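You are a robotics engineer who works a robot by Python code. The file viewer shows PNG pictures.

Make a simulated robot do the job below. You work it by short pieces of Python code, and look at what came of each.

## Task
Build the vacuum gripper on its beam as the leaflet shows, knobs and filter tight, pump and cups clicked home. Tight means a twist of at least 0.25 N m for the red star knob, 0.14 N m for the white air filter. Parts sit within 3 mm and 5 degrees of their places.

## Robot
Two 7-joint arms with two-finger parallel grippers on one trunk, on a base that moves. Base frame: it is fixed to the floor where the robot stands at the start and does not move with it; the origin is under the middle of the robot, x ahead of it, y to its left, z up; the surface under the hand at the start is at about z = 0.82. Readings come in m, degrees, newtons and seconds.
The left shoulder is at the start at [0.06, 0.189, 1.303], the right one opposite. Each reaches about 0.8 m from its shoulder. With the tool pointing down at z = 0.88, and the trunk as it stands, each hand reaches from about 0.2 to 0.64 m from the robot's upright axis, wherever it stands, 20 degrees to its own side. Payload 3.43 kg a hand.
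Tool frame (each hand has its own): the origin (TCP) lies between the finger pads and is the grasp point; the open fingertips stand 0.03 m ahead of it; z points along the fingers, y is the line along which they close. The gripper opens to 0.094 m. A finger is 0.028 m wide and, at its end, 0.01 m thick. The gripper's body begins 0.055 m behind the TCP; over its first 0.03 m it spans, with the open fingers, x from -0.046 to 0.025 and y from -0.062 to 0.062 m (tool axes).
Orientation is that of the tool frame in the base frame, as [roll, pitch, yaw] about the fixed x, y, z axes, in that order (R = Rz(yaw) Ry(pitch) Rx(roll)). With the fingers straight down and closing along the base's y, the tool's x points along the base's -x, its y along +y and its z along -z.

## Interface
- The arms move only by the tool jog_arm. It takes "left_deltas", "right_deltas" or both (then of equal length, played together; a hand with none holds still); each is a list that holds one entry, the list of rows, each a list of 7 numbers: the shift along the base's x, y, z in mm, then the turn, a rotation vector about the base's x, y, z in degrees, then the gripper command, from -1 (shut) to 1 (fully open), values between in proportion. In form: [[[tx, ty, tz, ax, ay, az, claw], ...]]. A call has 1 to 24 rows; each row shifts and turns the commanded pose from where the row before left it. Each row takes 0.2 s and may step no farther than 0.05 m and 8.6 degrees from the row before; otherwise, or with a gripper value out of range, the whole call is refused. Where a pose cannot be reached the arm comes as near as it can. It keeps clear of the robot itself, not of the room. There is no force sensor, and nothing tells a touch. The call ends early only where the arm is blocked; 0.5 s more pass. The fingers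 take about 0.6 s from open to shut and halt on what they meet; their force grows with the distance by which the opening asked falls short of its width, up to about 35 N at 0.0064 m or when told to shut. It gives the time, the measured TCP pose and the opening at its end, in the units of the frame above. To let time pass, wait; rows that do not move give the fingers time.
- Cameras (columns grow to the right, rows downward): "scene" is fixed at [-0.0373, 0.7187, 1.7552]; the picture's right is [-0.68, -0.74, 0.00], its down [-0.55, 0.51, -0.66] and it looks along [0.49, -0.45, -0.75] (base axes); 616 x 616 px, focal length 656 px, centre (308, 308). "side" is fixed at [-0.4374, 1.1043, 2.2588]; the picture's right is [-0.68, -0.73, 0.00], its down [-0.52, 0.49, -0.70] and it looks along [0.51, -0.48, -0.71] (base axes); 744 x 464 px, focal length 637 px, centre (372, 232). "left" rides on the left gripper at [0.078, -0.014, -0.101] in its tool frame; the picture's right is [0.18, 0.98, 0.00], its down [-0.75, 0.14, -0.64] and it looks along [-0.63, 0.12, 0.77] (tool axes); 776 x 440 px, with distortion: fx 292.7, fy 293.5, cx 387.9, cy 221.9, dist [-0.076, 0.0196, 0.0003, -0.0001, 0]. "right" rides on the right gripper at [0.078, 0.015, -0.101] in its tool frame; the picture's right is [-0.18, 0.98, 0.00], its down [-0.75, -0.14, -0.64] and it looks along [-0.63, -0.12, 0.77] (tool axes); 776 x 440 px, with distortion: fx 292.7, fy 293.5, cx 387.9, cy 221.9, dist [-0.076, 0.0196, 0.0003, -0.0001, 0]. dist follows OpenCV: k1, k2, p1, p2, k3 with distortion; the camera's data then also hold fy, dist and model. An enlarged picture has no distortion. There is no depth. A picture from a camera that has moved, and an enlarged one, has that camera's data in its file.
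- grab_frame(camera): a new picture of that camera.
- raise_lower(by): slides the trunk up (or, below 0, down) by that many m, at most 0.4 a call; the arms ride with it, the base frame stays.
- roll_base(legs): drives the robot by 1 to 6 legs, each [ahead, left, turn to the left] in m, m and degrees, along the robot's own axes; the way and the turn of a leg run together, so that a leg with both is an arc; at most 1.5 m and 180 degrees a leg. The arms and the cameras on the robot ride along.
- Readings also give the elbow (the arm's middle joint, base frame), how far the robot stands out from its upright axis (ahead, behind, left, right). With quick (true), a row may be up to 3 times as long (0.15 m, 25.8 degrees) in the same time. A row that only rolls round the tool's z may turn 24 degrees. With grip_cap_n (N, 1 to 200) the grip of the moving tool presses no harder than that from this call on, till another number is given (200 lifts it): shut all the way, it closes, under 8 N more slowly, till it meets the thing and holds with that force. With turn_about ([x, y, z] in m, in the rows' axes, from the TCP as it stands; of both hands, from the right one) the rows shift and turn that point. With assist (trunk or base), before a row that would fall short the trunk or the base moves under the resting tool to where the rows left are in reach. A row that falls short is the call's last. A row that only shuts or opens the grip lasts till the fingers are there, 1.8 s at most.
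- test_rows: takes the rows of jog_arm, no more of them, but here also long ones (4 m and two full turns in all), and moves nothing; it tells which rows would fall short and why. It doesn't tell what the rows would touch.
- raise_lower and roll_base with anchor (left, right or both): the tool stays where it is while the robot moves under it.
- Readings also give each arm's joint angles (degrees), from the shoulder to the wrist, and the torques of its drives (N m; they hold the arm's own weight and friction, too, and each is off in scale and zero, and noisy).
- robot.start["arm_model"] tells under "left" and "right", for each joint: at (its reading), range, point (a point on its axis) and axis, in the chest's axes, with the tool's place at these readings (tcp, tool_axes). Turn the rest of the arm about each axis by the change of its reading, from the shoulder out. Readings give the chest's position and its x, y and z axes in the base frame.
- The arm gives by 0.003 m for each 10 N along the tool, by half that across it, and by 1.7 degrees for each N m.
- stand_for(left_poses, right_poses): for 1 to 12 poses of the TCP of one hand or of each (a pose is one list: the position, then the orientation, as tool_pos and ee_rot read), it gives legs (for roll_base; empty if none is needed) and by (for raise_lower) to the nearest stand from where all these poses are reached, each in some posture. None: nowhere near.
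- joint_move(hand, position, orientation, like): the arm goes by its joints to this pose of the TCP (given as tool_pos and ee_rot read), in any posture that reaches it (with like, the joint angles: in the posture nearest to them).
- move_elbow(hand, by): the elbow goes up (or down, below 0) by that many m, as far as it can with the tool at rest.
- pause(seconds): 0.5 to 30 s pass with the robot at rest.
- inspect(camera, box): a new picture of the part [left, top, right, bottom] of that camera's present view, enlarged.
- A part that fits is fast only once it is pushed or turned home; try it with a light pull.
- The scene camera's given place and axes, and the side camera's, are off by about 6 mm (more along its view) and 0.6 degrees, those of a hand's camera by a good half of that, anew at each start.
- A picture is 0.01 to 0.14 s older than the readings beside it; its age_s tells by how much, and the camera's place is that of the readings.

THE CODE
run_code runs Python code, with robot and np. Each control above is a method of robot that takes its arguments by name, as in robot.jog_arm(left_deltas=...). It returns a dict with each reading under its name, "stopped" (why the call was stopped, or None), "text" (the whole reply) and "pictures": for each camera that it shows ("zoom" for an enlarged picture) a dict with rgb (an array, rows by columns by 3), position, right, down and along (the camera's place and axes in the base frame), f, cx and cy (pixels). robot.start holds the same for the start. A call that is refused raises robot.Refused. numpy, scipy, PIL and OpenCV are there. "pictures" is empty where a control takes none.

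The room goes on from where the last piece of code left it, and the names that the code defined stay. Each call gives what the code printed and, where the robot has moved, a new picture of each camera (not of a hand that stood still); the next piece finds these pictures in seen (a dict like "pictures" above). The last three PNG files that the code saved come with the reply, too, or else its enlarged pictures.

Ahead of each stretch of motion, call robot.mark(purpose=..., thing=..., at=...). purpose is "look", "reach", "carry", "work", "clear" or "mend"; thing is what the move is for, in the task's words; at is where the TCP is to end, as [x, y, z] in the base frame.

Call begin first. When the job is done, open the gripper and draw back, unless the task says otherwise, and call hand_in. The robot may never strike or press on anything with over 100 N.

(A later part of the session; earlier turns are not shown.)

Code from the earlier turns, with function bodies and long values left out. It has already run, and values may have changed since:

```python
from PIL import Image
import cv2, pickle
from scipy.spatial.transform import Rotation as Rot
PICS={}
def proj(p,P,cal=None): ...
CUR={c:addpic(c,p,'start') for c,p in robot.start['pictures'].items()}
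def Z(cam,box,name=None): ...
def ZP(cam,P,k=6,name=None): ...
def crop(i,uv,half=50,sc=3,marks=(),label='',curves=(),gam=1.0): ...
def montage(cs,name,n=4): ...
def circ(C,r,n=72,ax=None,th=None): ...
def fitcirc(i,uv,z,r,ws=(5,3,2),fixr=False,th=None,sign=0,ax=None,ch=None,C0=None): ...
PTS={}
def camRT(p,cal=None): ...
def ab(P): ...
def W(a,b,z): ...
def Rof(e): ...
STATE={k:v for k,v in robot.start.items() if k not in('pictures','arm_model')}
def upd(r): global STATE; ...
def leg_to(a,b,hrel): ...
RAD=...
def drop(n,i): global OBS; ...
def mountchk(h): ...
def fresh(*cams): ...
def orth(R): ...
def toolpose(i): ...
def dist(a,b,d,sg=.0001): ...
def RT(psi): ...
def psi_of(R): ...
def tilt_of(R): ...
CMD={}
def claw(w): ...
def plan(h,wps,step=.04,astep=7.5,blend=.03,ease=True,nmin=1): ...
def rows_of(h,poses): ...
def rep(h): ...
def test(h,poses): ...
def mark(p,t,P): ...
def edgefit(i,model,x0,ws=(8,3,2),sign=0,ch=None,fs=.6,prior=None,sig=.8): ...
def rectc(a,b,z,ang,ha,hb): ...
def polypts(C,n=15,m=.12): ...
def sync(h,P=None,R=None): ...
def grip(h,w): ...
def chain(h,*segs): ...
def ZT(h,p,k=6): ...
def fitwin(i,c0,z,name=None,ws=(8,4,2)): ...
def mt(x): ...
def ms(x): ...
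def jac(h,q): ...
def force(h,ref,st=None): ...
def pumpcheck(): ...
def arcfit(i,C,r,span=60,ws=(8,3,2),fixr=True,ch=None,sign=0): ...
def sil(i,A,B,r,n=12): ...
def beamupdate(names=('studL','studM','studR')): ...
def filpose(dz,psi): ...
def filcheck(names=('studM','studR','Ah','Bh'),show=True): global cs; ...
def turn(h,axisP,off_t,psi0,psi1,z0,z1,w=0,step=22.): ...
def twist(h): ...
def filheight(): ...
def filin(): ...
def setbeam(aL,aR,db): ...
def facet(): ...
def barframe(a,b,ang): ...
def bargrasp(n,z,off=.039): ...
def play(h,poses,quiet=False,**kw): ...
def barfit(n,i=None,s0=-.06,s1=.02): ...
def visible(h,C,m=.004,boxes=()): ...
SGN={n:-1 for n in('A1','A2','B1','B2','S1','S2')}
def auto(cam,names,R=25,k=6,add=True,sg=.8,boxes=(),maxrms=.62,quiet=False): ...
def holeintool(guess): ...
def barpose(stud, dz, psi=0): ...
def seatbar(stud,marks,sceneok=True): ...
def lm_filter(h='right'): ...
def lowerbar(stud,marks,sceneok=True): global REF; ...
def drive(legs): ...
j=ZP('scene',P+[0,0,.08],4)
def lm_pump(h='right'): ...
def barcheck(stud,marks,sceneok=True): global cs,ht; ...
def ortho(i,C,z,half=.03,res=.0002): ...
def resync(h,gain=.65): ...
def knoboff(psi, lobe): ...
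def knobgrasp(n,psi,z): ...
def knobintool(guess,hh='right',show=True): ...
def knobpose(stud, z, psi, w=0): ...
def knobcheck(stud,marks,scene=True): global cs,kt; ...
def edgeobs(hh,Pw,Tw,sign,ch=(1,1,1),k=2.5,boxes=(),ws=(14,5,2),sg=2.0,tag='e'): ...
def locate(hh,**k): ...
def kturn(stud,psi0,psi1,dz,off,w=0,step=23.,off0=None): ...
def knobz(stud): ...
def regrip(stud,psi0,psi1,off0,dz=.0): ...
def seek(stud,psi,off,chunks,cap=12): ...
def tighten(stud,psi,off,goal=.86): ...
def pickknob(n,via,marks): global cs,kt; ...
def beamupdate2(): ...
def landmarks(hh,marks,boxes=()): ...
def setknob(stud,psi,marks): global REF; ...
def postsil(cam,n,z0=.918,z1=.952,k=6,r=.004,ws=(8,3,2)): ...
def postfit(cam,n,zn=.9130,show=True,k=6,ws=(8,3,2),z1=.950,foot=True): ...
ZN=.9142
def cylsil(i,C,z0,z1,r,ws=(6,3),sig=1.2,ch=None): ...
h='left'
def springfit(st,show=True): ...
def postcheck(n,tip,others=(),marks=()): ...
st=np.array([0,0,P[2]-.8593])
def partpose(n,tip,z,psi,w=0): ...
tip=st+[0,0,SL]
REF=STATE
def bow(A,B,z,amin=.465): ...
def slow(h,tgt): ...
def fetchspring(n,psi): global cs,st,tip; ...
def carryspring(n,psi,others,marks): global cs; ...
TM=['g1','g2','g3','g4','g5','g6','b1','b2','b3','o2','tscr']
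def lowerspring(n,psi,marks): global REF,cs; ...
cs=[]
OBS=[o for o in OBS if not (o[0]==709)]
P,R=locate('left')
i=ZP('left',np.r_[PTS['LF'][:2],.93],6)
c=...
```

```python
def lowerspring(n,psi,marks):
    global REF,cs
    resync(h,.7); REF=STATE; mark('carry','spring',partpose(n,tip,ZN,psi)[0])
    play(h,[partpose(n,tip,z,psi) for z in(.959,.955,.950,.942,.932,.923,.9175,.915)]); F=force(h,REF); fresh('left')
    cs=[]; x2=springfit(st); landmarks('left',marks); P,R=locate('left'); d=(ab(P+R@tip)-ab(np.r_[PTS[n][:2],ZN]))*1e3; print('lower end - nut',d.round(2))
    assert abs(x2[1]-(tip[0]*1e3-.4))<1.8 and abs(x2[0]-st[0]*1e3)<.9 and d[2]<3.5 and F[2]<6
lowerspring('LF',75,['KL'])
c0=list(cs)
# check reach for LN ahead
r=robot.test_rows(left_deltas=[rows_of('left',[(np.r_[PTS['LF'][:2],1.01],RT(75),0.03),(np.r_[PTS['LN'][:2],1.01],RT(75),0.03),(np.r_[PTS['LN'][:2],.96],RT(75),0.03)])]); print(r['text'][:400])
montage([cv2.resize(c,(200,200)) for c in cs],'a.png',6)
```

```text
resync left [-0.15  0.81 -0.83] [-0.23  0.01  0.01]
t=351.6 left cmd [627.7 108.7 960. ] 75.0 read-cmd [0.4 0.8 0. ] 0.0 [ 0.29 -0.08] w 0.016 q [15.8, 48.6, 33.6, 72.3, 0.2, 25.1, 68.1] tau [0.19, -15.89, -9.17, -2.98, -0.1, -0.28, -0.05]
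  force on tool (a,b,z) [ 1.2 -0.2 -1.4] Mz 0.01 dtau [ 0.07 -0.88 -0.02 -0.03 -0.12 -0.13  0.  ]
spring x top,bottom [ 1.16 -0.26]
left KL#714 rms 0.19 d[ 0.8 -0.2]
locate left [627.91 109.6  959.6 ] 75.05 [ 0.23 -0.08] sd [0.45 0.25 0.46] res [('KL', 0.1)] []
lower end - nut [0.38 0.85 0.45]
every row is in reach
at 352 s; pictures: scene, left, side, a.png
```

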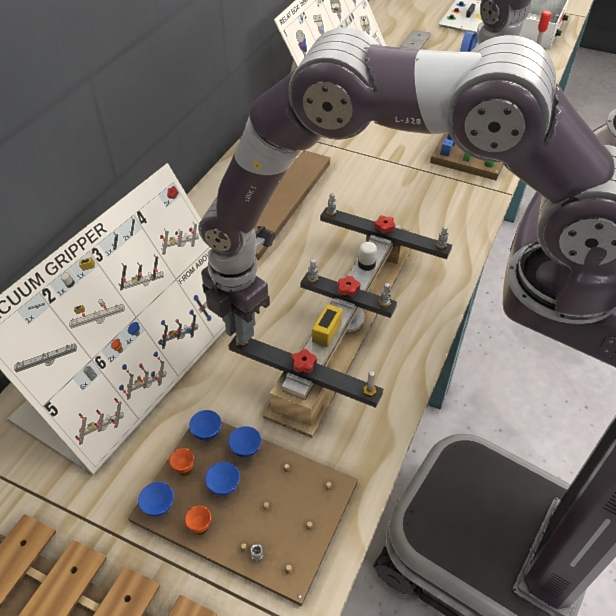

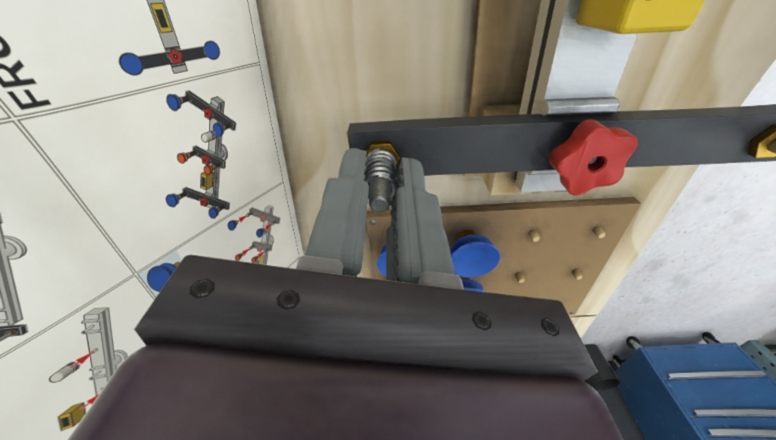

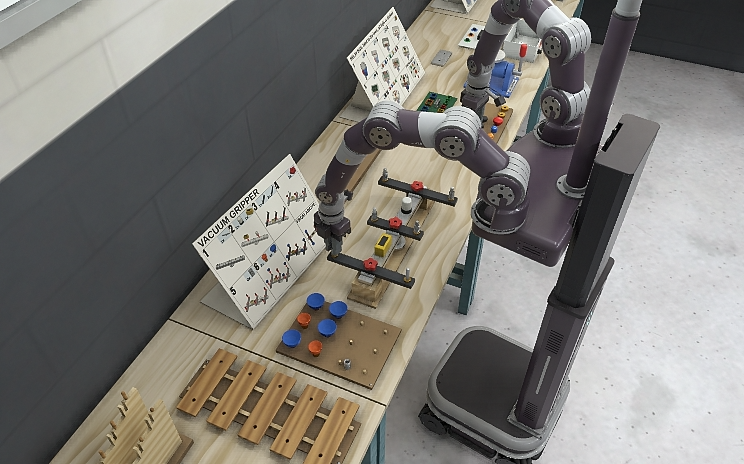

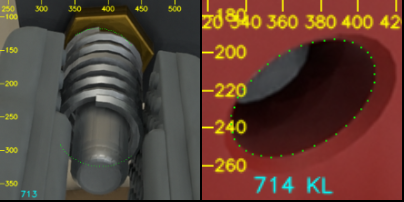

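```python
fetchspring('s6',75)
print(st,tip)
d=carryspring('LN',75,(),['KL','KM'])
```

```text
15 rows: every row is in reach
t=355.8 left cmd [456.9 383.9 900.5] 75.0 read-cmd [-0.   1.4  1. ] 0.0 [ 0.19 -0.05] w 0.0333 q [60.8, 56.5, 35.6, 68.3, 0.6, 19.4, 22.6] tau [0.54, -15.26, -8.22, -2.44, 0.01, -0.15, -0.08]
left g3#716 rms 0.46 d[0.2 0.9]; g6#717 rms 0.39 d[0.6 0.6]; b3#718 rms 0.46 d[0.2 0.6]; o2#719 rms 0.63 d[0.1 0.6]; tscr#720 rms 0.28 d[0.8 0.4]
locate left [457.3  384.3  901.53] 74.98 [ 0.04 -0.11] sd [0.22 0.2  0.14] res [('g3', 2.1), ('g6', 0.2), ('b3', 1.9), ('o2', 0.5), ('tscr', 1.2)] []
resync left [0.35 0.36 1.03] [-0.08 -0.08 -0.02]
t=358.9 left cmd [456.9 383.9 876.5] 75.0 read-cmd [-1.3 -0.  -0.1] -0.1 [-0.07  0.12] w 0.0162 q [60.8, 61.2, 35.1, 65.1, -0.2, 18.4, 23.4] tau [0.26, -14.82, -8.62, -3.02, 0.0, -0.01, -0.09]
locate left [456.4  383.91 877.4 ] 74.94 [-0.14  0.19] sd [0.2  0.17 0.13] res [('g3', 2.2), ('g6', 0.4), ('b3', 2.2), ('o2', 0.6), ('tscr', 0.8)] []
spring x top,bottom [-0.12 -0.74]
[-0.0001  0.      0.0181] [-0.0003  0.      0.0451]
16 rows: every row is in reach
t=363.4 left cmd [ 403.9  109.7 1008.6] 75.0 read-cmd [-1.   1.  -1.2] -0.1 [0.05 0.19] w 0.0162 q [23.0, 7.8, 61.1, 112.8, 3.5, -1.9, 57.5] tau [0.09, -6.81, -7.17, -0.58, 0.03, -0.13, -0.03]
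spring x top,bottom [ 0.05 -0.71]
left KL#732 rms 0.47 d[1.4 1.2]
locate left [ 403.32  109.74 1006.65] 74.88 [0.04 0.13] sd [0.3  0.31 0.35] res [('KL', 0.4), ('LNf', 0.4)] []
lower end - post tip [-0.53  0.12  5.35]
at 363 s; pictures: scene, left, side, a.png
```

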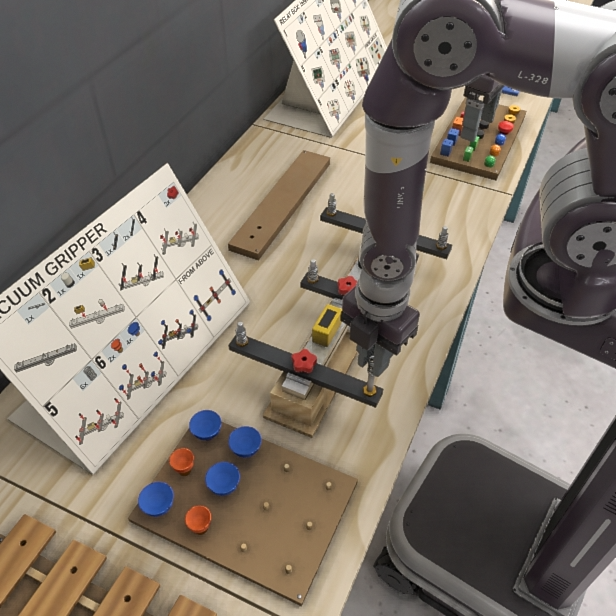

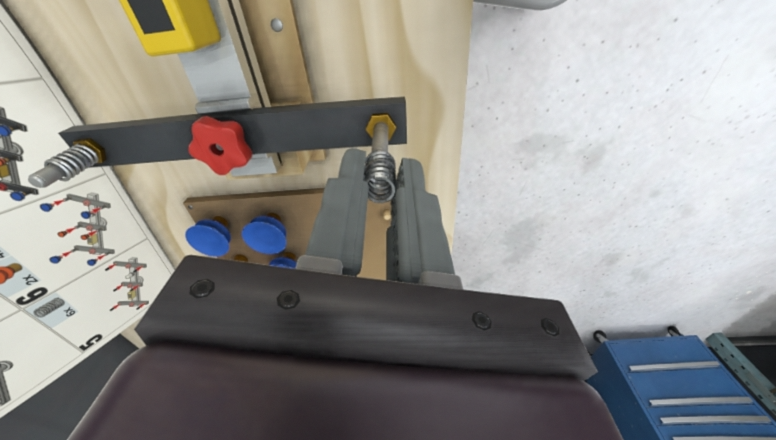

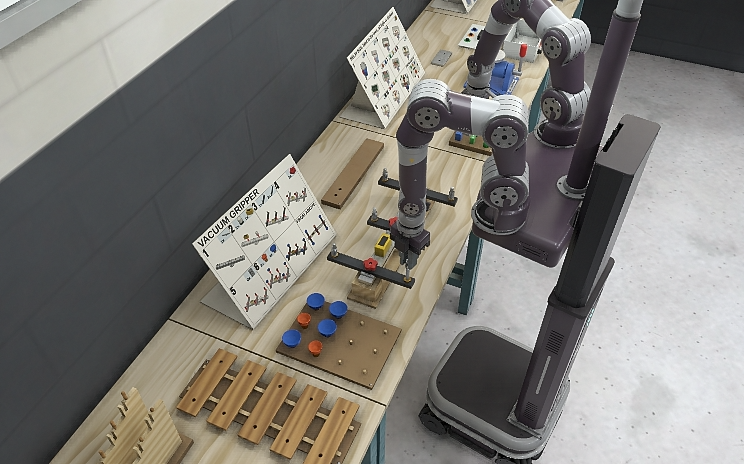

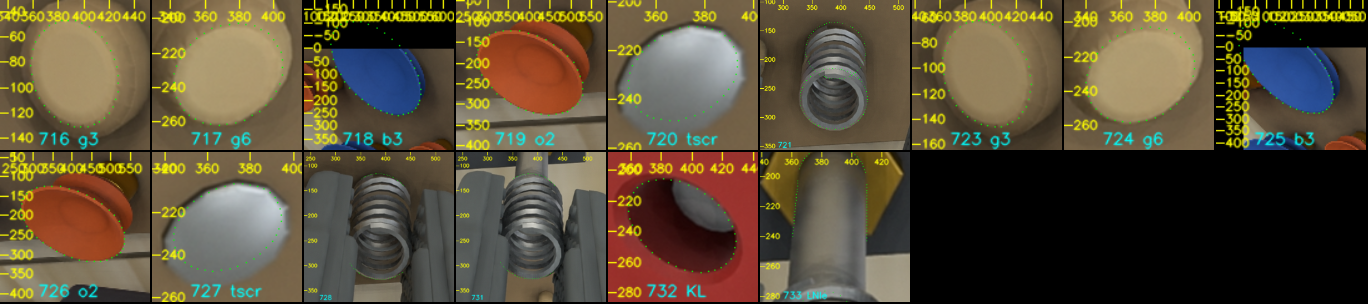

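```python
lowerspring('LN',75,['KL'])
fresh('scene')
i=Z('scene',[90,310,210,430]); j=Z('scene',[125,400,275,550])
montage([cv2.resize(np.asarray(PICS[i]['rgb']).astype(np.uint8),(616,616)),cv2.resize(np.asarray(PICS[j]['rgb']).astype(np.uint8),(616,616))],'b.png',2)
montage([cv2.resize(c,(200,200)) for c in cs],'a.png',6)
```

```text
resync left [-0.56  0.02 -1.95] [ 0.14  0.01 -0.12]
t=365.3 left cmd [403.9 109.7 960.1] 75.0 read-cmd [-1.5 -0.1  1.3] -0.1 [-0.04  0.22] w 0.0162 q [23.0, 17.9, 65.1, 104.7, 1.3, -7.8, 59.7] tau [0.2, -8.53, -6.16, 0.37, -0.09, -0.15, -0.03]
  force on tool (a,b,z) [ 3.7  0.9 -5.2] Mz 0.05 dtau [ 0.11 -1.72  1.01  0.95 -0.12 -0.02  0.  ]
spring x top,bottom [ 0.91 -0.87]
left KL#736 rms 0.24 d[-0.2  0.9]
locate left [403.07 109.92 961.12] 74.91 [-0.01  0.19] sd [0.35 0.43 0.44] res [('KL', 0.1)] []
lower end - nut [-0.81  0.35  1.81]
Traceback (most recent call last):
  File "code124", line 1, in <module>
    lowerspring('LN',75,['KL'])
    ~~~~~~~~~~~^^^^^^^^^^^^^^^^
  File "code122", line 6, in lowerspring
    assert abs(x2[1]-(tip[0]*1e3-.4))<1.8 and abs(x2[0]-st[0]*1e3)<.9 and d[2]<3.5 and F[2]<6
           ^^^^^^^^^^^^^^^^^^^^^^^^^^^^^^^^^^^^^^^^^^^^^^^^^^^^^^^^^^^^^^^^^^^^^^^^^^^^^^^^^^
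AssertionError
at 365 s; pictures: scene, left, side, 1025_zoom.png, 1026_zoom.png
```

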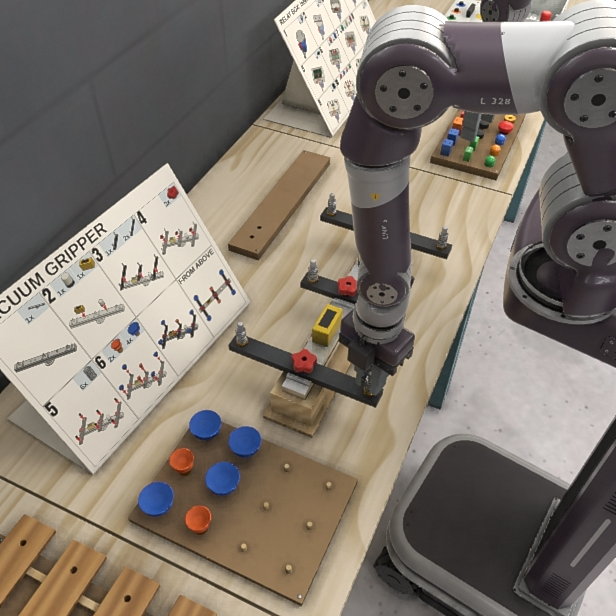

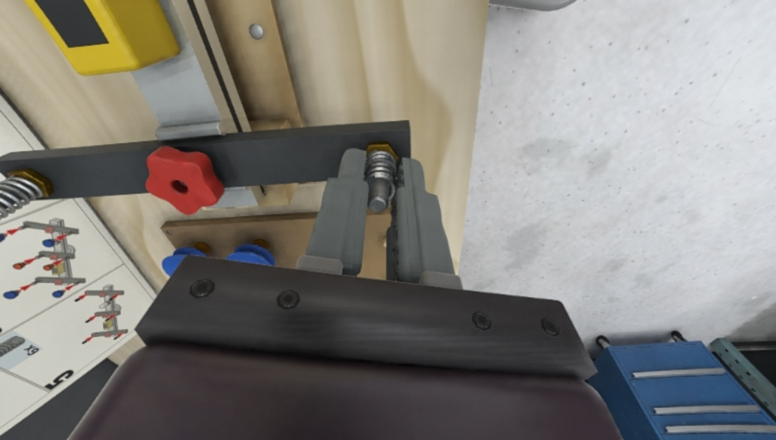

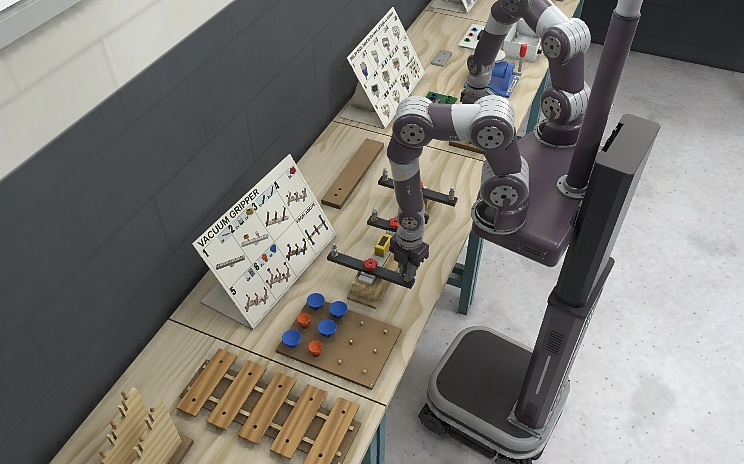

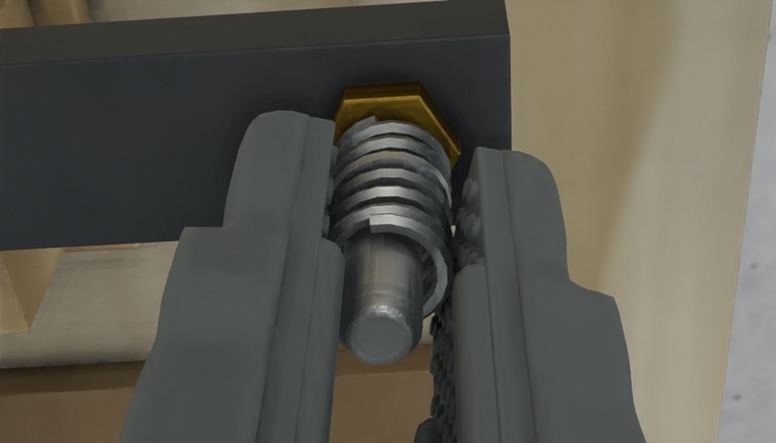

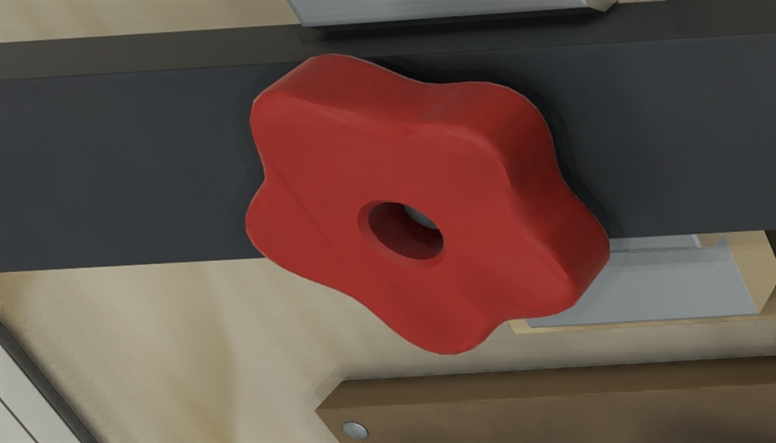

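```python
fresh('scene')
i=Z('scene',[85,305,205,425]); j=Z('scene',[125,400,275,550])
montage([cv2.resize(np.asarray(PICS[i]['rgb']).astype(np.uint8),(616,616)),cv2.resize(np.asarray(PICS[j]['rgb']).astype(np.uint8),(616,616))],'b.png',2)
# earlier hand-camera pictures of the cups
Image.fromarray(np.asarray(PICS[719]['rgb']).astype(np.uint8)).save('c.png')
Image.fromarray(np.asarray(PICS[702]['rgb']).astype(np.uint8)).save('d.png')
print(TM, {k:(ab(PTS[k])*1e3).round(1) for k in ['b1','b2','b3','b4','o1','o2']})
```

```text
['g1', 'g2', 'g3', 'g4', 'g5', 'g6', 'b1', 'b2', 'b3', 'o2', 'tscr'] {'b1': array([619.8, 246.4, 868.3]), 'b2': array([549.9, 246.3, 868.3]), 'b3': array([549.8, 314.1, 868.3]), 'b4': array([619.7, 382.1, 868.3]), 'o1': array([619.7, 314.2, 868.3]), 'o2': array([549.8, 382. , 868.3])}
at 365 s; pictures: b.png, c.png, d.png
```

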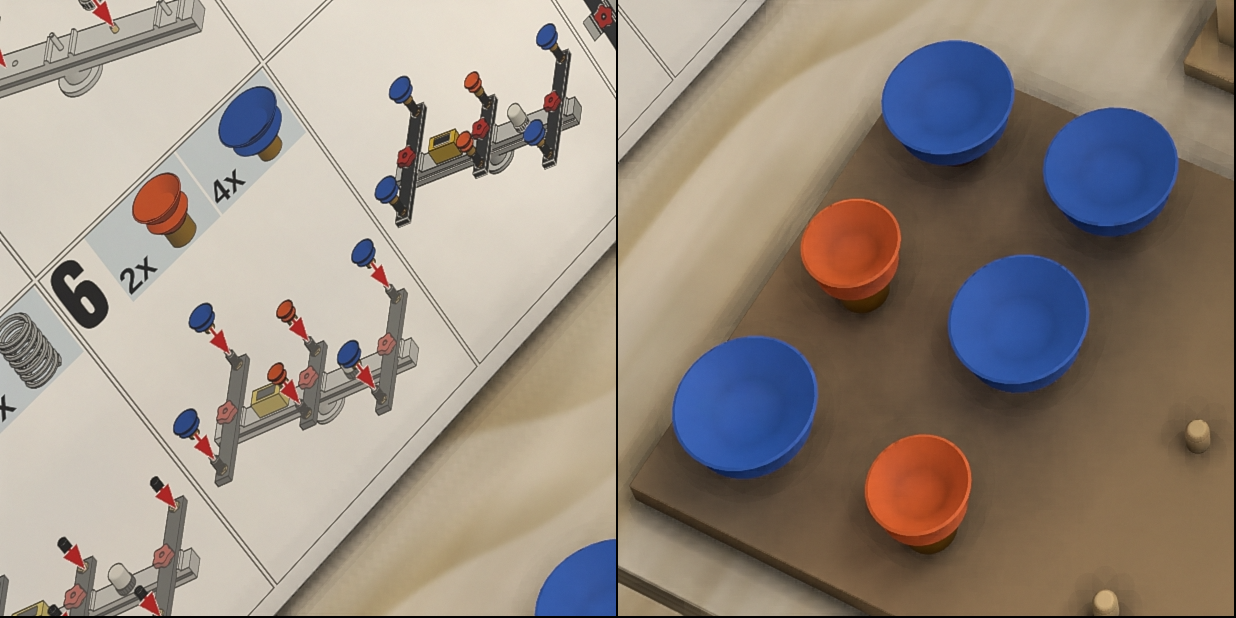

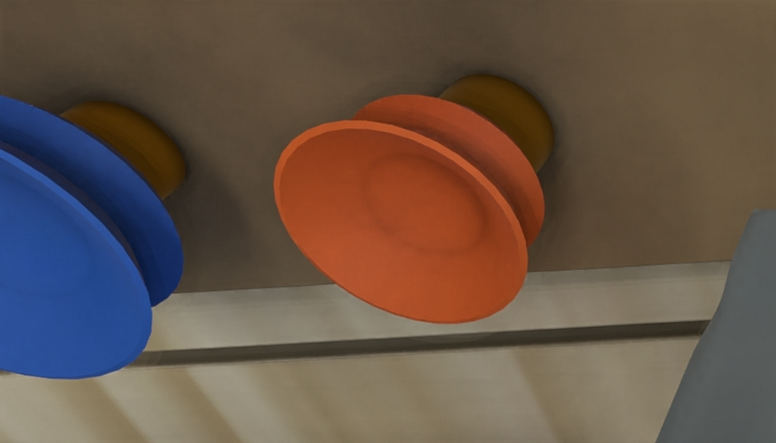

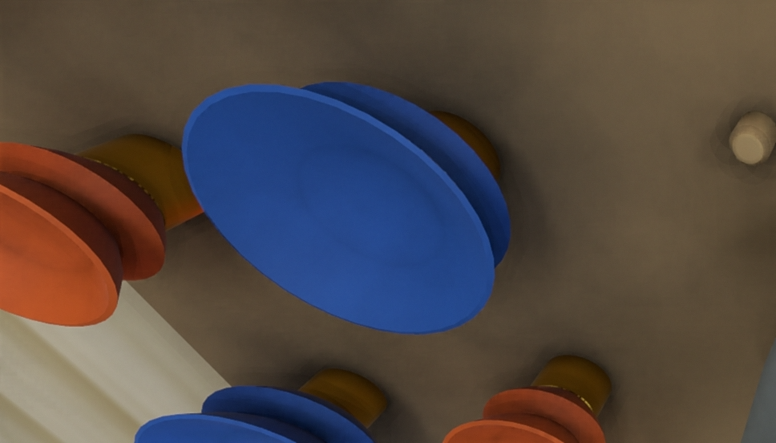

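```python
print([j['range'] for j in robot.start['arm_model']['left']['joints']] if 'joints' in robot.start['arm_model']['left'] else robot.start['arm_model']['left'])
cs=[]
i=719
f=fitcirc(i,proj(i,PTS['o2']),PTS['o2'][2],.018,ws=(6,3,2)); print(ab(f['C'])*1e3,f['r'],f['rms'])
C=f['C']; t=camRT(PICS[i])[1]-C; a0=np.arctan2(t[1],t[0]); th=a0+np.radians(np.linspace(-75,75,40)); T=np.stack([-np.sin(th),np.cos(th),0*th],1)
cu=[f['curve']]
for z0,r0 in((832,8.5),(854,15)):
    x,rms,q=edgefit(i,lambda x:(circ(np.r_[C[:2],x[0]/1e3],x[1]/1e3,th=th),T),[z0,r0],ws=(12,5,2)); print(x,rms); cu.append(q)
montage([crop(i,[420,200],half=160,sc=2,curves=cu)],'a.png',1)
```

```text
{'at': [23.84, 1.34, 11.96, 132.68, -0.01, 34.01, -23.84], 'range': [[-129.0, 129.0], [-18.0, 155.0], [-26.0, 95.0], [2.0, 147.0], [-164.0, 164.0], [-115.0, 55.0], [-172.0, 172.0]], 'point': [[0.0589, 0.1879, -0.0994], [0.0588, 0.1879, 0.0006], [0.062, 0.1892, 0.1593], [0.1262, 0.2175, 0.3059], [0.1968, 0.2488, 0.2537], [0.2911, 0.2905, 0.1013], [0.2911, 0.2905, 0.0313]], 'axis': [[-0.0009, -0.0007, 1.0], [-0.4042, 0.9147, 0.0003], [-0.4042, 0.9147, 0.0003], [-0.4042, 0.9147, 0.0003], [-0.5124, -0.2267, 0.8282], [-0.4041, 0.9147, 0.0004], [-0.001, -0.0008, 1.0]], 'slides': [False, False, False, False, False, False, False], 'tcp': [0.2913, 0.2906, -0.1037], 'tool_axes': [[-1.0, 0.0, -0.001], [0.0, 1.0, 0.0008], [0.001, 0.0008, -1.0]]}
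[549.809  381.9666 868.2877] 0.01791665378584907 0.0364477467431864
[832.6407   9.4197] 0.23114891851746322
[854.2188  15.3896] 0.21692017104871003
at 365 s; pictures: a.png
```

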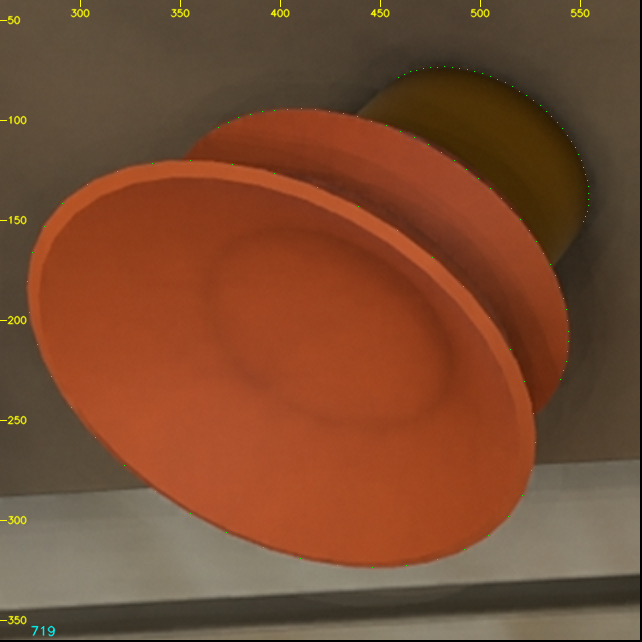

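```python
CH=.036; RIMZ=.8683; GZ=.015
for i_,n in((702,'b3'),(697,'b3')):
    f=fitcirc(i_,proj(i_,PTS[n]),RIMZ,.025,ws=(6,3,2)); print(ab(f['C'])*1e3,f['r'],f['rms'])
for i_ in range(630,693):
    if PICS[i_]['cam']=='left' and i_%4==0:
        P,R=toolpose(i_); print(i_,(ab(P)*1e3).round(0),round(psi_of(R)),end=' | ')
print()
print({k:RAD.get(k) for k in ['b1','b2','b3','b4','o1','o2']},SGN)
def rimmodel(P,R,r,th):
    def m(x):
        Q=Rot.from_rotvec(np.radians([x[3],x[4],0])).as_matrix()
        return P+(x[:3]/1e3+r*np.stack([np.cos(th),np.sin(th),0*th],1)@Q.T)@R.T, np.stack([-np.sin(th),np.cos(th),0*th],1)@Q.T@R.T
    return m
def rimfit(hh,r,x0,held=True,ws=(14,6,3,2),tp=3.,show=True):
    """rim centre (mm) and tilt about x,y (deg) in the tool frame"""
    P,R=toolpose(CUR[hh]); x0=np.array(x0,float); d=np.linalg.norm(P+R@x0[:3]/1e3-PICS[CUR[hh]]['position'])
    i=ZT(hh,x0[:3]/1e3,min(6,185/(r*293/d)))
    a=np.r_[np.linspace(-62,62,45),np.linspace(118,242,45)] if held else np.arange(0,360,4.)
    m=rimmodel(P,R,r,np.radians(a))
    x,rms,q=edgefit(i,m,x0,ws=ws,prior=lambda x:(x[3:]-x0[3:])/tp)
    if show: cs.append(cv2.resize(crop(i,proj(i,P+R@x[:3]/1e3),half=215,sc=1,curves=[q]),(430,430)))
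    print('rim',hh,x.round(2),'rms',round(rms,2)); return x,rms,i
def stemend(x):
    return x[:3]/1e3+Rot.from_rotvec(np.radians([x[3],x[4],0])).apply([0,0,CH])
def pad(ps,n): return ps+[ps[-1]]*(n-len(ps))
def play2(pl,pr,quiet=False,**kw):
    n=max(len(pl),len(pr)); pl=pad(pl,n); pr=pad(pr,n)
    for k in range(0,n,24):
        a,b=pl[k:k+24],pr[k:k+24]; r=robot.jog_arm(left_deltas=[rows_of('left',a)],right_deltas=[rows_of('right',b)],**kw); upd(r)
        for hh,ps in(('left',a),('right',b)): CMD[hh]=dict(P=ps[-1][0],R=ps[-1][1],w=ps[-1][2])
        odd=[l_ for l_ in r['text'].split('\n') if any(s_ in l_ for s_ in('reach','short','block','back'))]
        if r.get('stopped') or odd:
            print('!!',r.get('stopped'),odd)
            for hh in('left','right'): CMD[hh]=dict(P=np.array(STATE[hh+'_tool_pos']),R=Rof(STATE[hh+'_ee_rot']),w=CMD[hh]['w']); rep(hh)
            raise RuntimeError('stopped')
    if not quiet: rep('left'); rep('right')
def cupway(n,psi,zup=1.03):
    r=RAD[n]; tgt=np.r_[PTS[n][:2],RIMZ+.039]; p0=psi_of(CMD['left']['R']); A=CMD['left']['P']; w0=CMD['left']['w']; w=2*r+.011
    wps=[(np.r_[A[:2],zup-.005],p0,w0)]+[(P_,p0+(psi-p0)*f_,w0+(w-w0)*f_) for P_,f_ in bow(A,tgt,zup)]+[(np.r_[tgt[:2],.985],psi,w),(tgt+[0,0,.012],psi,w)]
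    return chain('left',lambda:plan('left',wps,blend=.025,step=.04),slow('left',tgt)),tgt
RAD.update(b4=.025,o1=.018)
keep=CMD['left']['w']; CMD['left']['w']=.03; ps,tgt=cupway('b2',45,1.005); CMD['left']['w']=keep; test('left',ps)
for n in ['b1','b3','b4','o1','o2']:
    print(n,robot.test_rows(left_deltas=[rows_of('left',[(np.r_[PTS[n][:2],1.03],RT(45),.06),(np.r_[PTS[n][:2],.883],RT(45),.06)])])['text'][:200])
for n in ['RN','RF','LF','MF','LN','MN']:
    print(n,robot.test_rows(left_deltas=[rows_of('left',[(W(.5,.1,1.055),RT(45),.06),(np.r_[PTS[n][:2],1.055],RT(45),.06),(np.r_[PTS[n][:2],.985],RT(45),.06)])])['text'][:200])
montage([np.zeros((8,8,3),np.uint8)],'a.png',1)
```

```text
[549.7875 314.1502 868.3   ] 0.024883443268605865 0.22784777213347737
[549.6392 314.2051 868.3   ] 0.024875916668671266 0.2170726621276805
636 [406. 272. 901.] 75 | 640 [404. 273. 876.] 75 | 644 [ 402. -250. 1009.] 50 | 648 [ 402. -250. 1009.] 50 | 652 [449. 307. 901.] 75 | 656 [449. 307. 901.] 75 | 660 [450. 306. 877.] 75 | 668 [ 582.  -71. 1008.] 75 | 672 [489. 336. 900.] 75 | 676 [489. 336. 900.] 75 | 680 [488. 335. 878.] 75 | 684 [488. 335. 878.] 75 | 688 [ 446.  -73. 1006.] 75 | 692 [447. -72. 961.] 75 | 
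{'b1': 0.025, 'b2': 0.025, 'b3': 0.025, 'b4': 0.025, 'o1': 0.018, 'o2': 0.018} {'A1': -1, 'A2': -1, 'B1': -1, 'B2': -1, 'S1': -1, 'S2': -1, 'g1': -1, 'g2': -1, 'g3': -1, 'g4': -1, 'g5': -1, 'g6': -1}
13 rows: every row is in reach
b1 every row is in reach
b3 every row is in reach
b4 every row is in reach
o1 every row is in reach
o2 every row is in reach
RN every row is in reach
RF every row is in reach
LF every row is in reach
MF every row is in reach
LN every row is in reach
MN every row is in reach
at 365 s; pictures: scene, side, a.png
```

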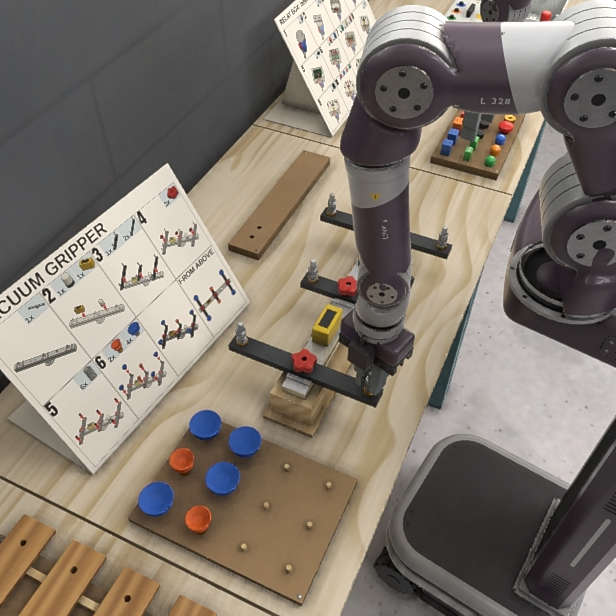

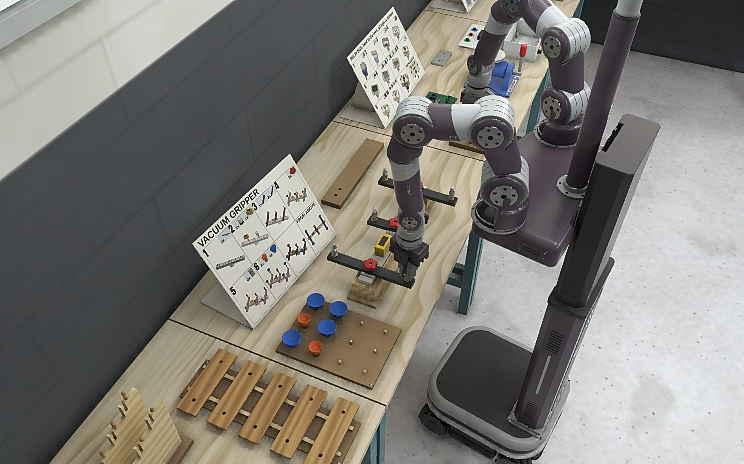

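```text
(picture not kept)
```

```python
RR={'b':.02488,'o':.01792}
mark('clear','spring',CMD['left']['P']+[0,0,.04])
play('left',grip('left',.030),quiet=True,grip_cap_n=200)
ps,tgt=cupway('b2',50,1.005)
mark('reach','blue cup',tgt)
play('left',ps); fresh('left')
cs=[]; TM=['g1','g2','g3','g4','g5','g6','b1','b2','b3','b4','o1','o2','tscr']
auto('left',TM,maxrms=.95); P,R=locate('left')
c1=[cv2.resize(c,(140,140)) for c in cs]; cs=[]
x,rms,i=rimfit('left',RR['b'],np.r_[R.T@(PTS['b2']-P)*1e3,0,0],held=False); print((R.T@(PTS['b2']-P)*1e3).round(2))
montage(c1,'a.png',8); montage(cs,'b.png',1)
```

```text
t=369.9 left cmd [549.9 246.3 907.3] 50.0 read-cmd [-0.7  1.1  0.4] 0.5 [ 0.15 -0.13] w 0.0603 q [37.4, 51.8, 41.2, 69.6, 0.6, 17.3, 21.5] tau [-0.09, -14.56, -8.13, -2.12, -0.08, -0.09, 0.0]
left g1#741 rms 0.54 d[0.3 0.3]; g2#742 rms 0.50 d[0.5 0.2]; g3#743 rms 0.65 d[0.3 0.2]; g4#744 rms 0.62 d[0.4 0. ]; g5#745 rms 0.49 d[0.4 0.2]; g6#746 rms 0.55 d[0.4 0.1]; b2#747 rms 0.22 d[0.6 0.3]; tscr#748 rms 0.31 d[0.4 0.1]
locate left [549.49 246.73 907.09] 50.38 [ 0.  -0.2] sd [0.16 0.16 0.18] res [('g1', 1.1), ('g2', 0.9), ('g3', 0.5), ('g4', 1.0), ('g5', 0.6), ('g6', 0.2), ('b2', 1.3), ('tscr', 0.1)] []
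rim left [ 0.07 -0.76 38.37 -0.07 -0.26] rms 0.24
[ 0.   -0.49 38.81]
at 370 s; pictures: scene, left, side, a.png, b.png
```

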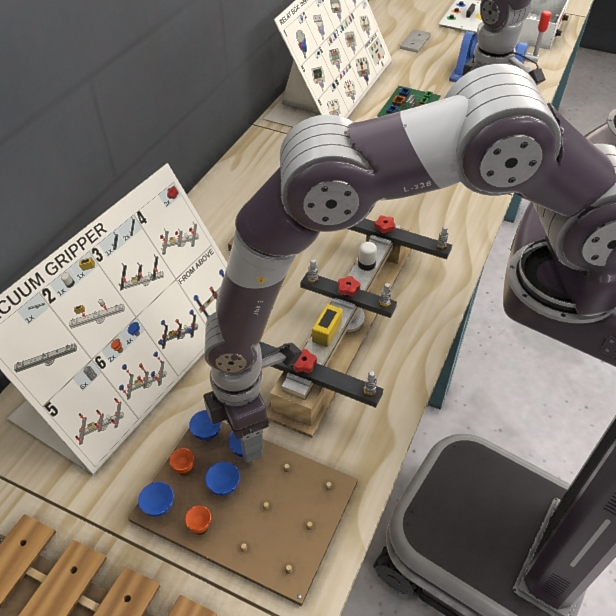

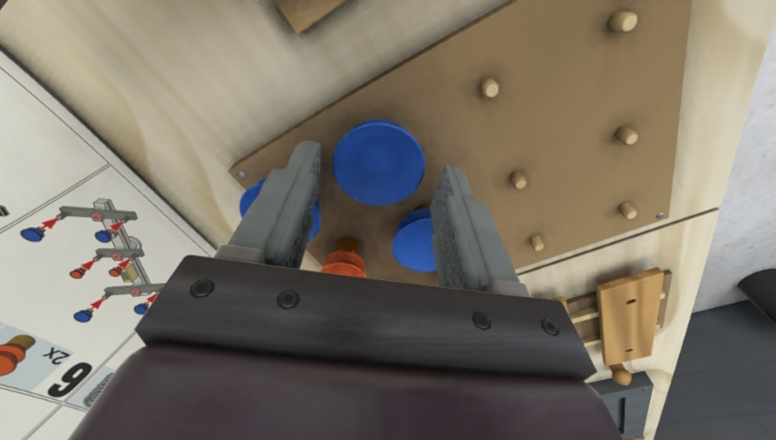

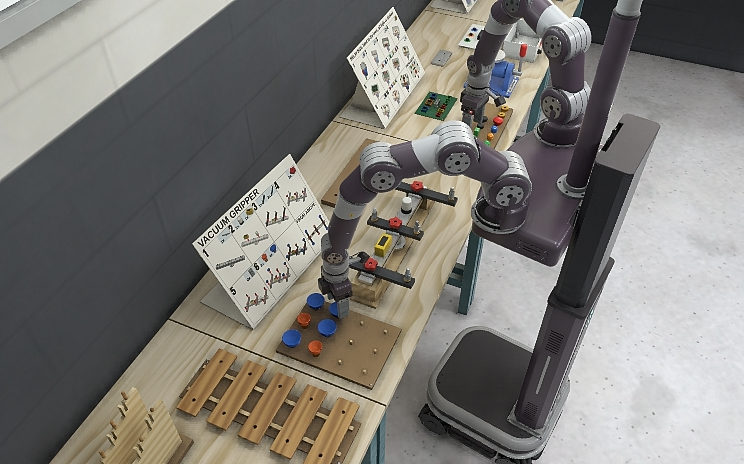

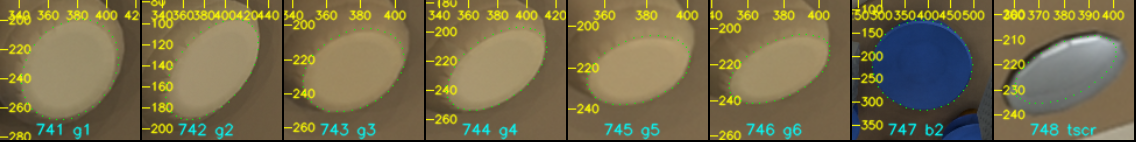

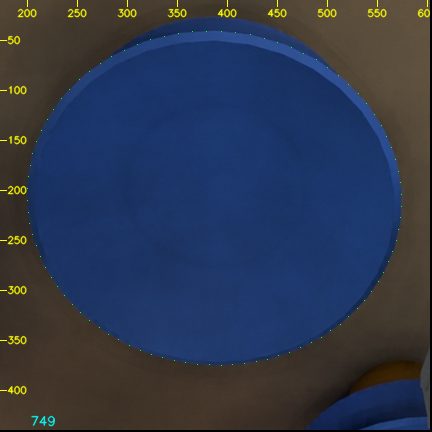

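```python
def gripcup(n,psi):
    global cs,cx
    resync('left',.75); g=np.r_[PTS[n][:2],RIMZ+GZ]
    play('left',chain('left',lambda:plan('left',[(g,psi,2*RAD[n]+.007)],step=.009),lambda:grip('left',0))); fresh('left')
    TM.remove(n); cs=[]; auto('left',TM,maxrms=.95,quiet=True,boxes=[([-RAD[n]]*2+[GZ],[RAD[n]]*2+[GZ+.02])]); P,R=locate('left'); cs=[]
    cx,rms,i=rimfit('left',RR[n[0]],[(R.T@(PTS[n]-P))[0]*1e3,0,(P[2]-RIMZ)*1e3,0,0]); print('rim by height',round((P[2]-RIMZ)*1e3,2),'stem end',(stemend(cx)*1e3).round(2))
    CMD['left']['P'][2]=P[2]
    return cx
gripcup('b2',50); montage(cs,'b.png',1)
```

```text
resync left [-0.38  0.45 -0.21] [-0.19 -0.08  0.38]
t=372.1 left cmd [549.9 246.3 883.3] 50.0 read-cmd [-0.2  1.5  0.3] 0.0 [ 0.22 -0.05] w 0.0476 q [37.3, 56.4, 40.8, 66.4, 0.5, 16.2, 21.3] tau [-0.04, -14.97, -8.1, -2.27, 0.0, -0.09, -0.04]
locate left [549.73 246.46 883.66] 50.03 [ 0.05 -0.13] sd [0.15 0.15 0.17] res [('g1', 1.0), ('g2', 1.0), ('g3', 1.0), ('g4', 1.4), ('g5', 0.1), ('g6', 0.7), ('tscr', 0.5)] []
rim left [ 0.27  0.02 14.65 -0.23  0.1 ] rms 0.22
rim by height 15.36 stem end [ 0.33  0.16 50.64]
at 372 s; pictures: scene, left, side, b.png
```

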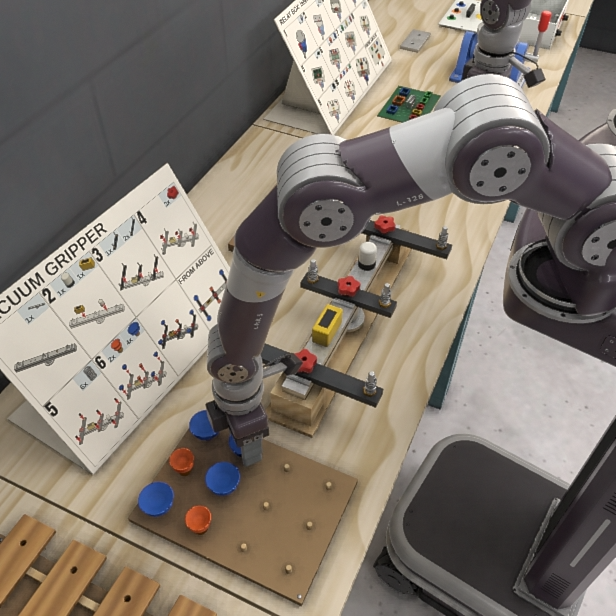

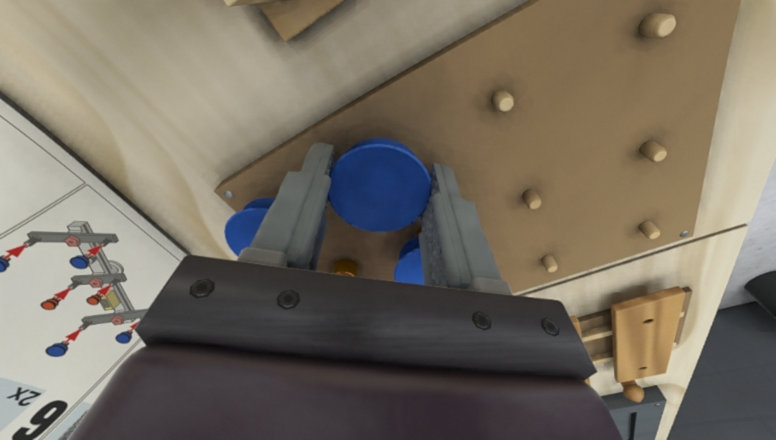

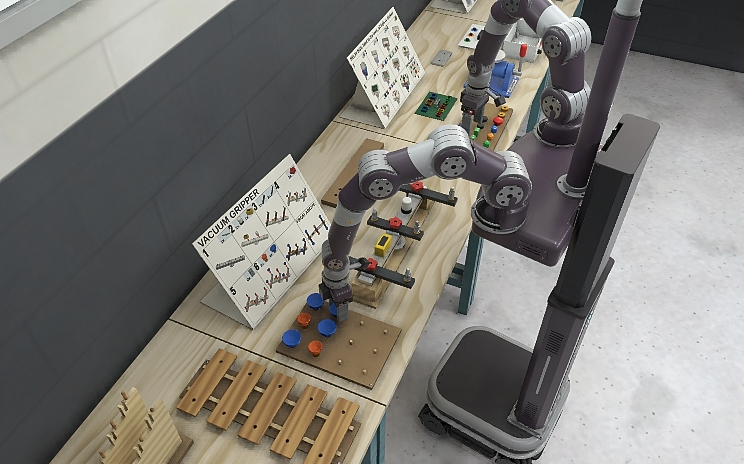

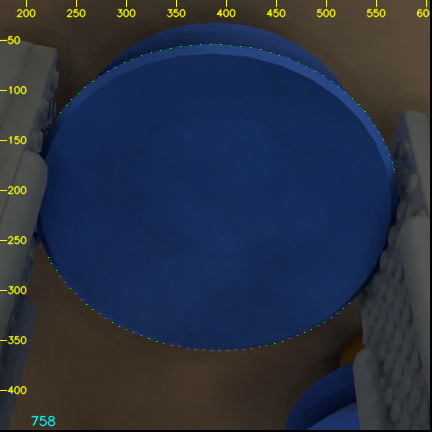

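```python
RR['b']=.02497
def cuppose(n,z,psi):
    R=RT(psi); return (np.r_[PTS[n][:2],z]-R@stemend(cx),R,0)
def carryway(n,psi,zup=1.052):
    tgt=cuppose(n,.9635,psi)[0]; p0=psi_of(CMD['left']['R']); A=CMD['left']['P']
    wps=[(np.r_[A[:2],1.0],p0,None)]+[(P_,p0+(psi-p0)*f_,None) for P_,f_ in bow(A,tgt,zup)]+[(tgt+[0,0,.012],psi,None)]
    return chain('left',lambda:plan('left',[(A+[0,0,.014],None,None)],step=.009,ease=False),lambda:plan('left',wps,blend=.025,step=.038),slow('left',tgt)),tgt
ps,tgt=carryway('RN',50); test('left',ps)
print(np.array([(ab(p[0])*1e3).round(0) for p in ps]))
mark('carry','blue cup',tgt)
play('left',ps); fresh('left','scene')
cs=[]; cx0=cx; cx,rms,i=rimfit('left',RR['b'],cx); print((stemend(cx)*1e3).round(2))
cb=[([-.025,-.025,GZ],[.025,.025,GZ+.016])]
landmarks('left',['KR','KM','filb'],cb); P,R=locate('left'); print('stem end - post tip',((ab(P+R@stemend(cx))-ab(PTS['RN']))*1e3).round(2))
n='RN'; i=ZP('left',np.r_[PTS[n][:2],.925],5)
cs.append(crop(i,proj(i,np.r_[PTS[n][:2],.925]),half=150,sc=1.4,curves=[proj(i,circ(np.r_[PTS[n][:2],z],r_)) for z,r_ in ((ZN,.0082),(ZN+.027,.0082),(ZN,.0105))]))
montage([cv2.resize(c,(330,330)) for c in cs],'a.png',4)
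```

```text
23 rows: every row is in reach
[[ 550.  246.  891.]
 [ 550.  246.  898.]
 [ 550.  246.  918.]
 [ 550.  246.  955.]
 [ 549.  244.  990.]
 [ 544.  227. 1020.]
 [ 537.  202. 1043.]
 [ 527.  170. 1052.]
 [ 517.  135. 1052.]
 [ 506.   99. 1052.]
 [ 496.   64. 1052.]
 [ 486.   29. 1052.]
 [ 475.   -6. 1052.]
 [ 465.  -41. 1052.]
 [ 454.  -76. 1052.]
 [ 444. -112. 1052.]
 [ 434. -147. 1052.]
 [ 423. -182. 1052.]
 [ 413. -215. 1044.]
 [ 406. -239. 1032.]
 [ 403. -250. 1026.]
 [ 403. -250. 1020.]
 [ 403. -250. 1014.]]
t=377.9 left cmd [ 403.  -250.  1014.1] 50.0 read-cmd [-0.3 -0.5 -1. ] 0.0 [0.14 0.01] w 0.0476 q [-47.8, 29.6, 42.2, 87.4, -0.5, 20.6, 107.3] tau [0.11, -12.37, -9.01, -2.9, -0.04, -0.03, -0.03]
rim left [-0.17  0.05 15.16 -0.18 -0.03] rms 0.24
[-0.19  0.16 51.16]
left 
locate left [ 403.05 -250.38 1012.99] 50.04 [0.16 0.06] sd [0.58 0.58 0.57] res [] []
stem end - post tip [0.52 0.1  5.63]
at 378 s; pictures: scene, left, side, a.png
```

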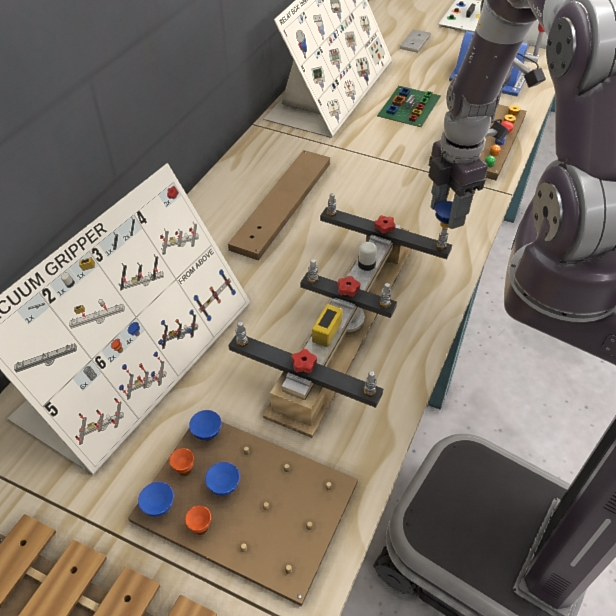

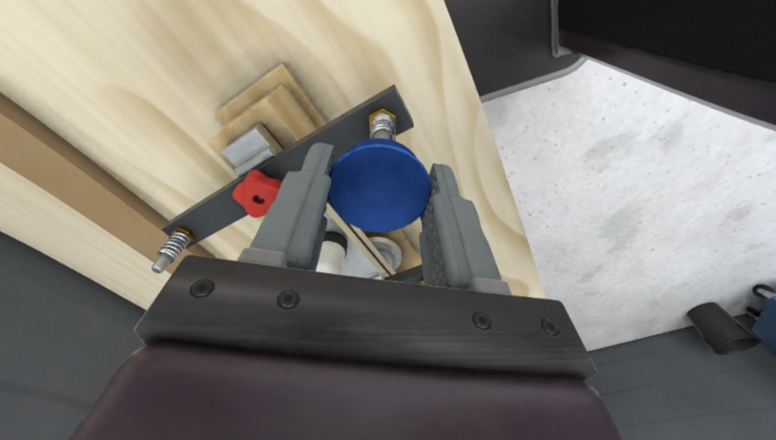

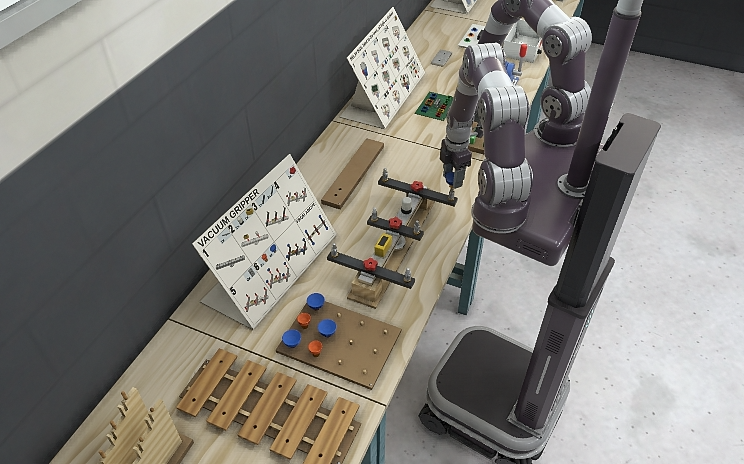

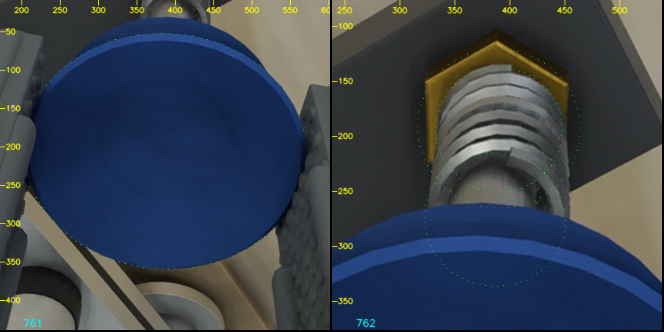

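```python
def hexpts(C,Rr,rot,cam,m=10,lim=.15):
    e1=W(1,0,0)-W(0,0,0); e2=np.cross([0,0,1.],e1); an=np.radians(rot+60*np.arange(7)); V=C+Rr*(np.cos(an)[:,None]*e1+np.sin(an)[:,None]*e2)
    f_=np.linspace(.12,.88,m)[:,None]; Pp=[];T=[]
    for k in cam: Pp.append(V[k]+f_*(V[k+1]-V[k])); T.append(np.repeat([(V[k+1]-V[k])/Rr],m,0))
    return np.vstack(Pp),np.vstack(T)
def hexsides(i,n,lim=-.2):
    t=ab(camRT(PICS[i])[1])-ab(PTS[n]); a0=np.arctan2(t[1],t[0]); return [k for k in range(6) if np.cos(np.radians(30+60*k)-a0)>lim]
cs=[]
for i_,n in((711,'LF'),(733,'LN')):
    C=np.r_[PTS[n][:2],ZN]; sd=hexsides(i_,n,.1)
    x,rms,q=edgefit(i_,lambda x:hexpts(C+np.r_[x[:2],0]/1e3,x[2]/1e3,x[3],sd),[0,0,10.4,0],ws=(6,3,2),ch=[1,.5,-1],prior=lambda x:x[:2]/.05); print(n,sd,x.round(2),rms)
    cs.append(crop(i_,proj(i_,C),half=110,sc=2,curves=[q]))
montage(cs,'a.png',3)
```

```text
LF [3, 4, 5] [ 0.18 -0.09 10.44 -0.45] 0.06748609733664401
LN [3, 4, 5] [ 0.03 -0.26 10.49 -0.43] 0.20579740549176556
at 378 s; pictures: a.png
```

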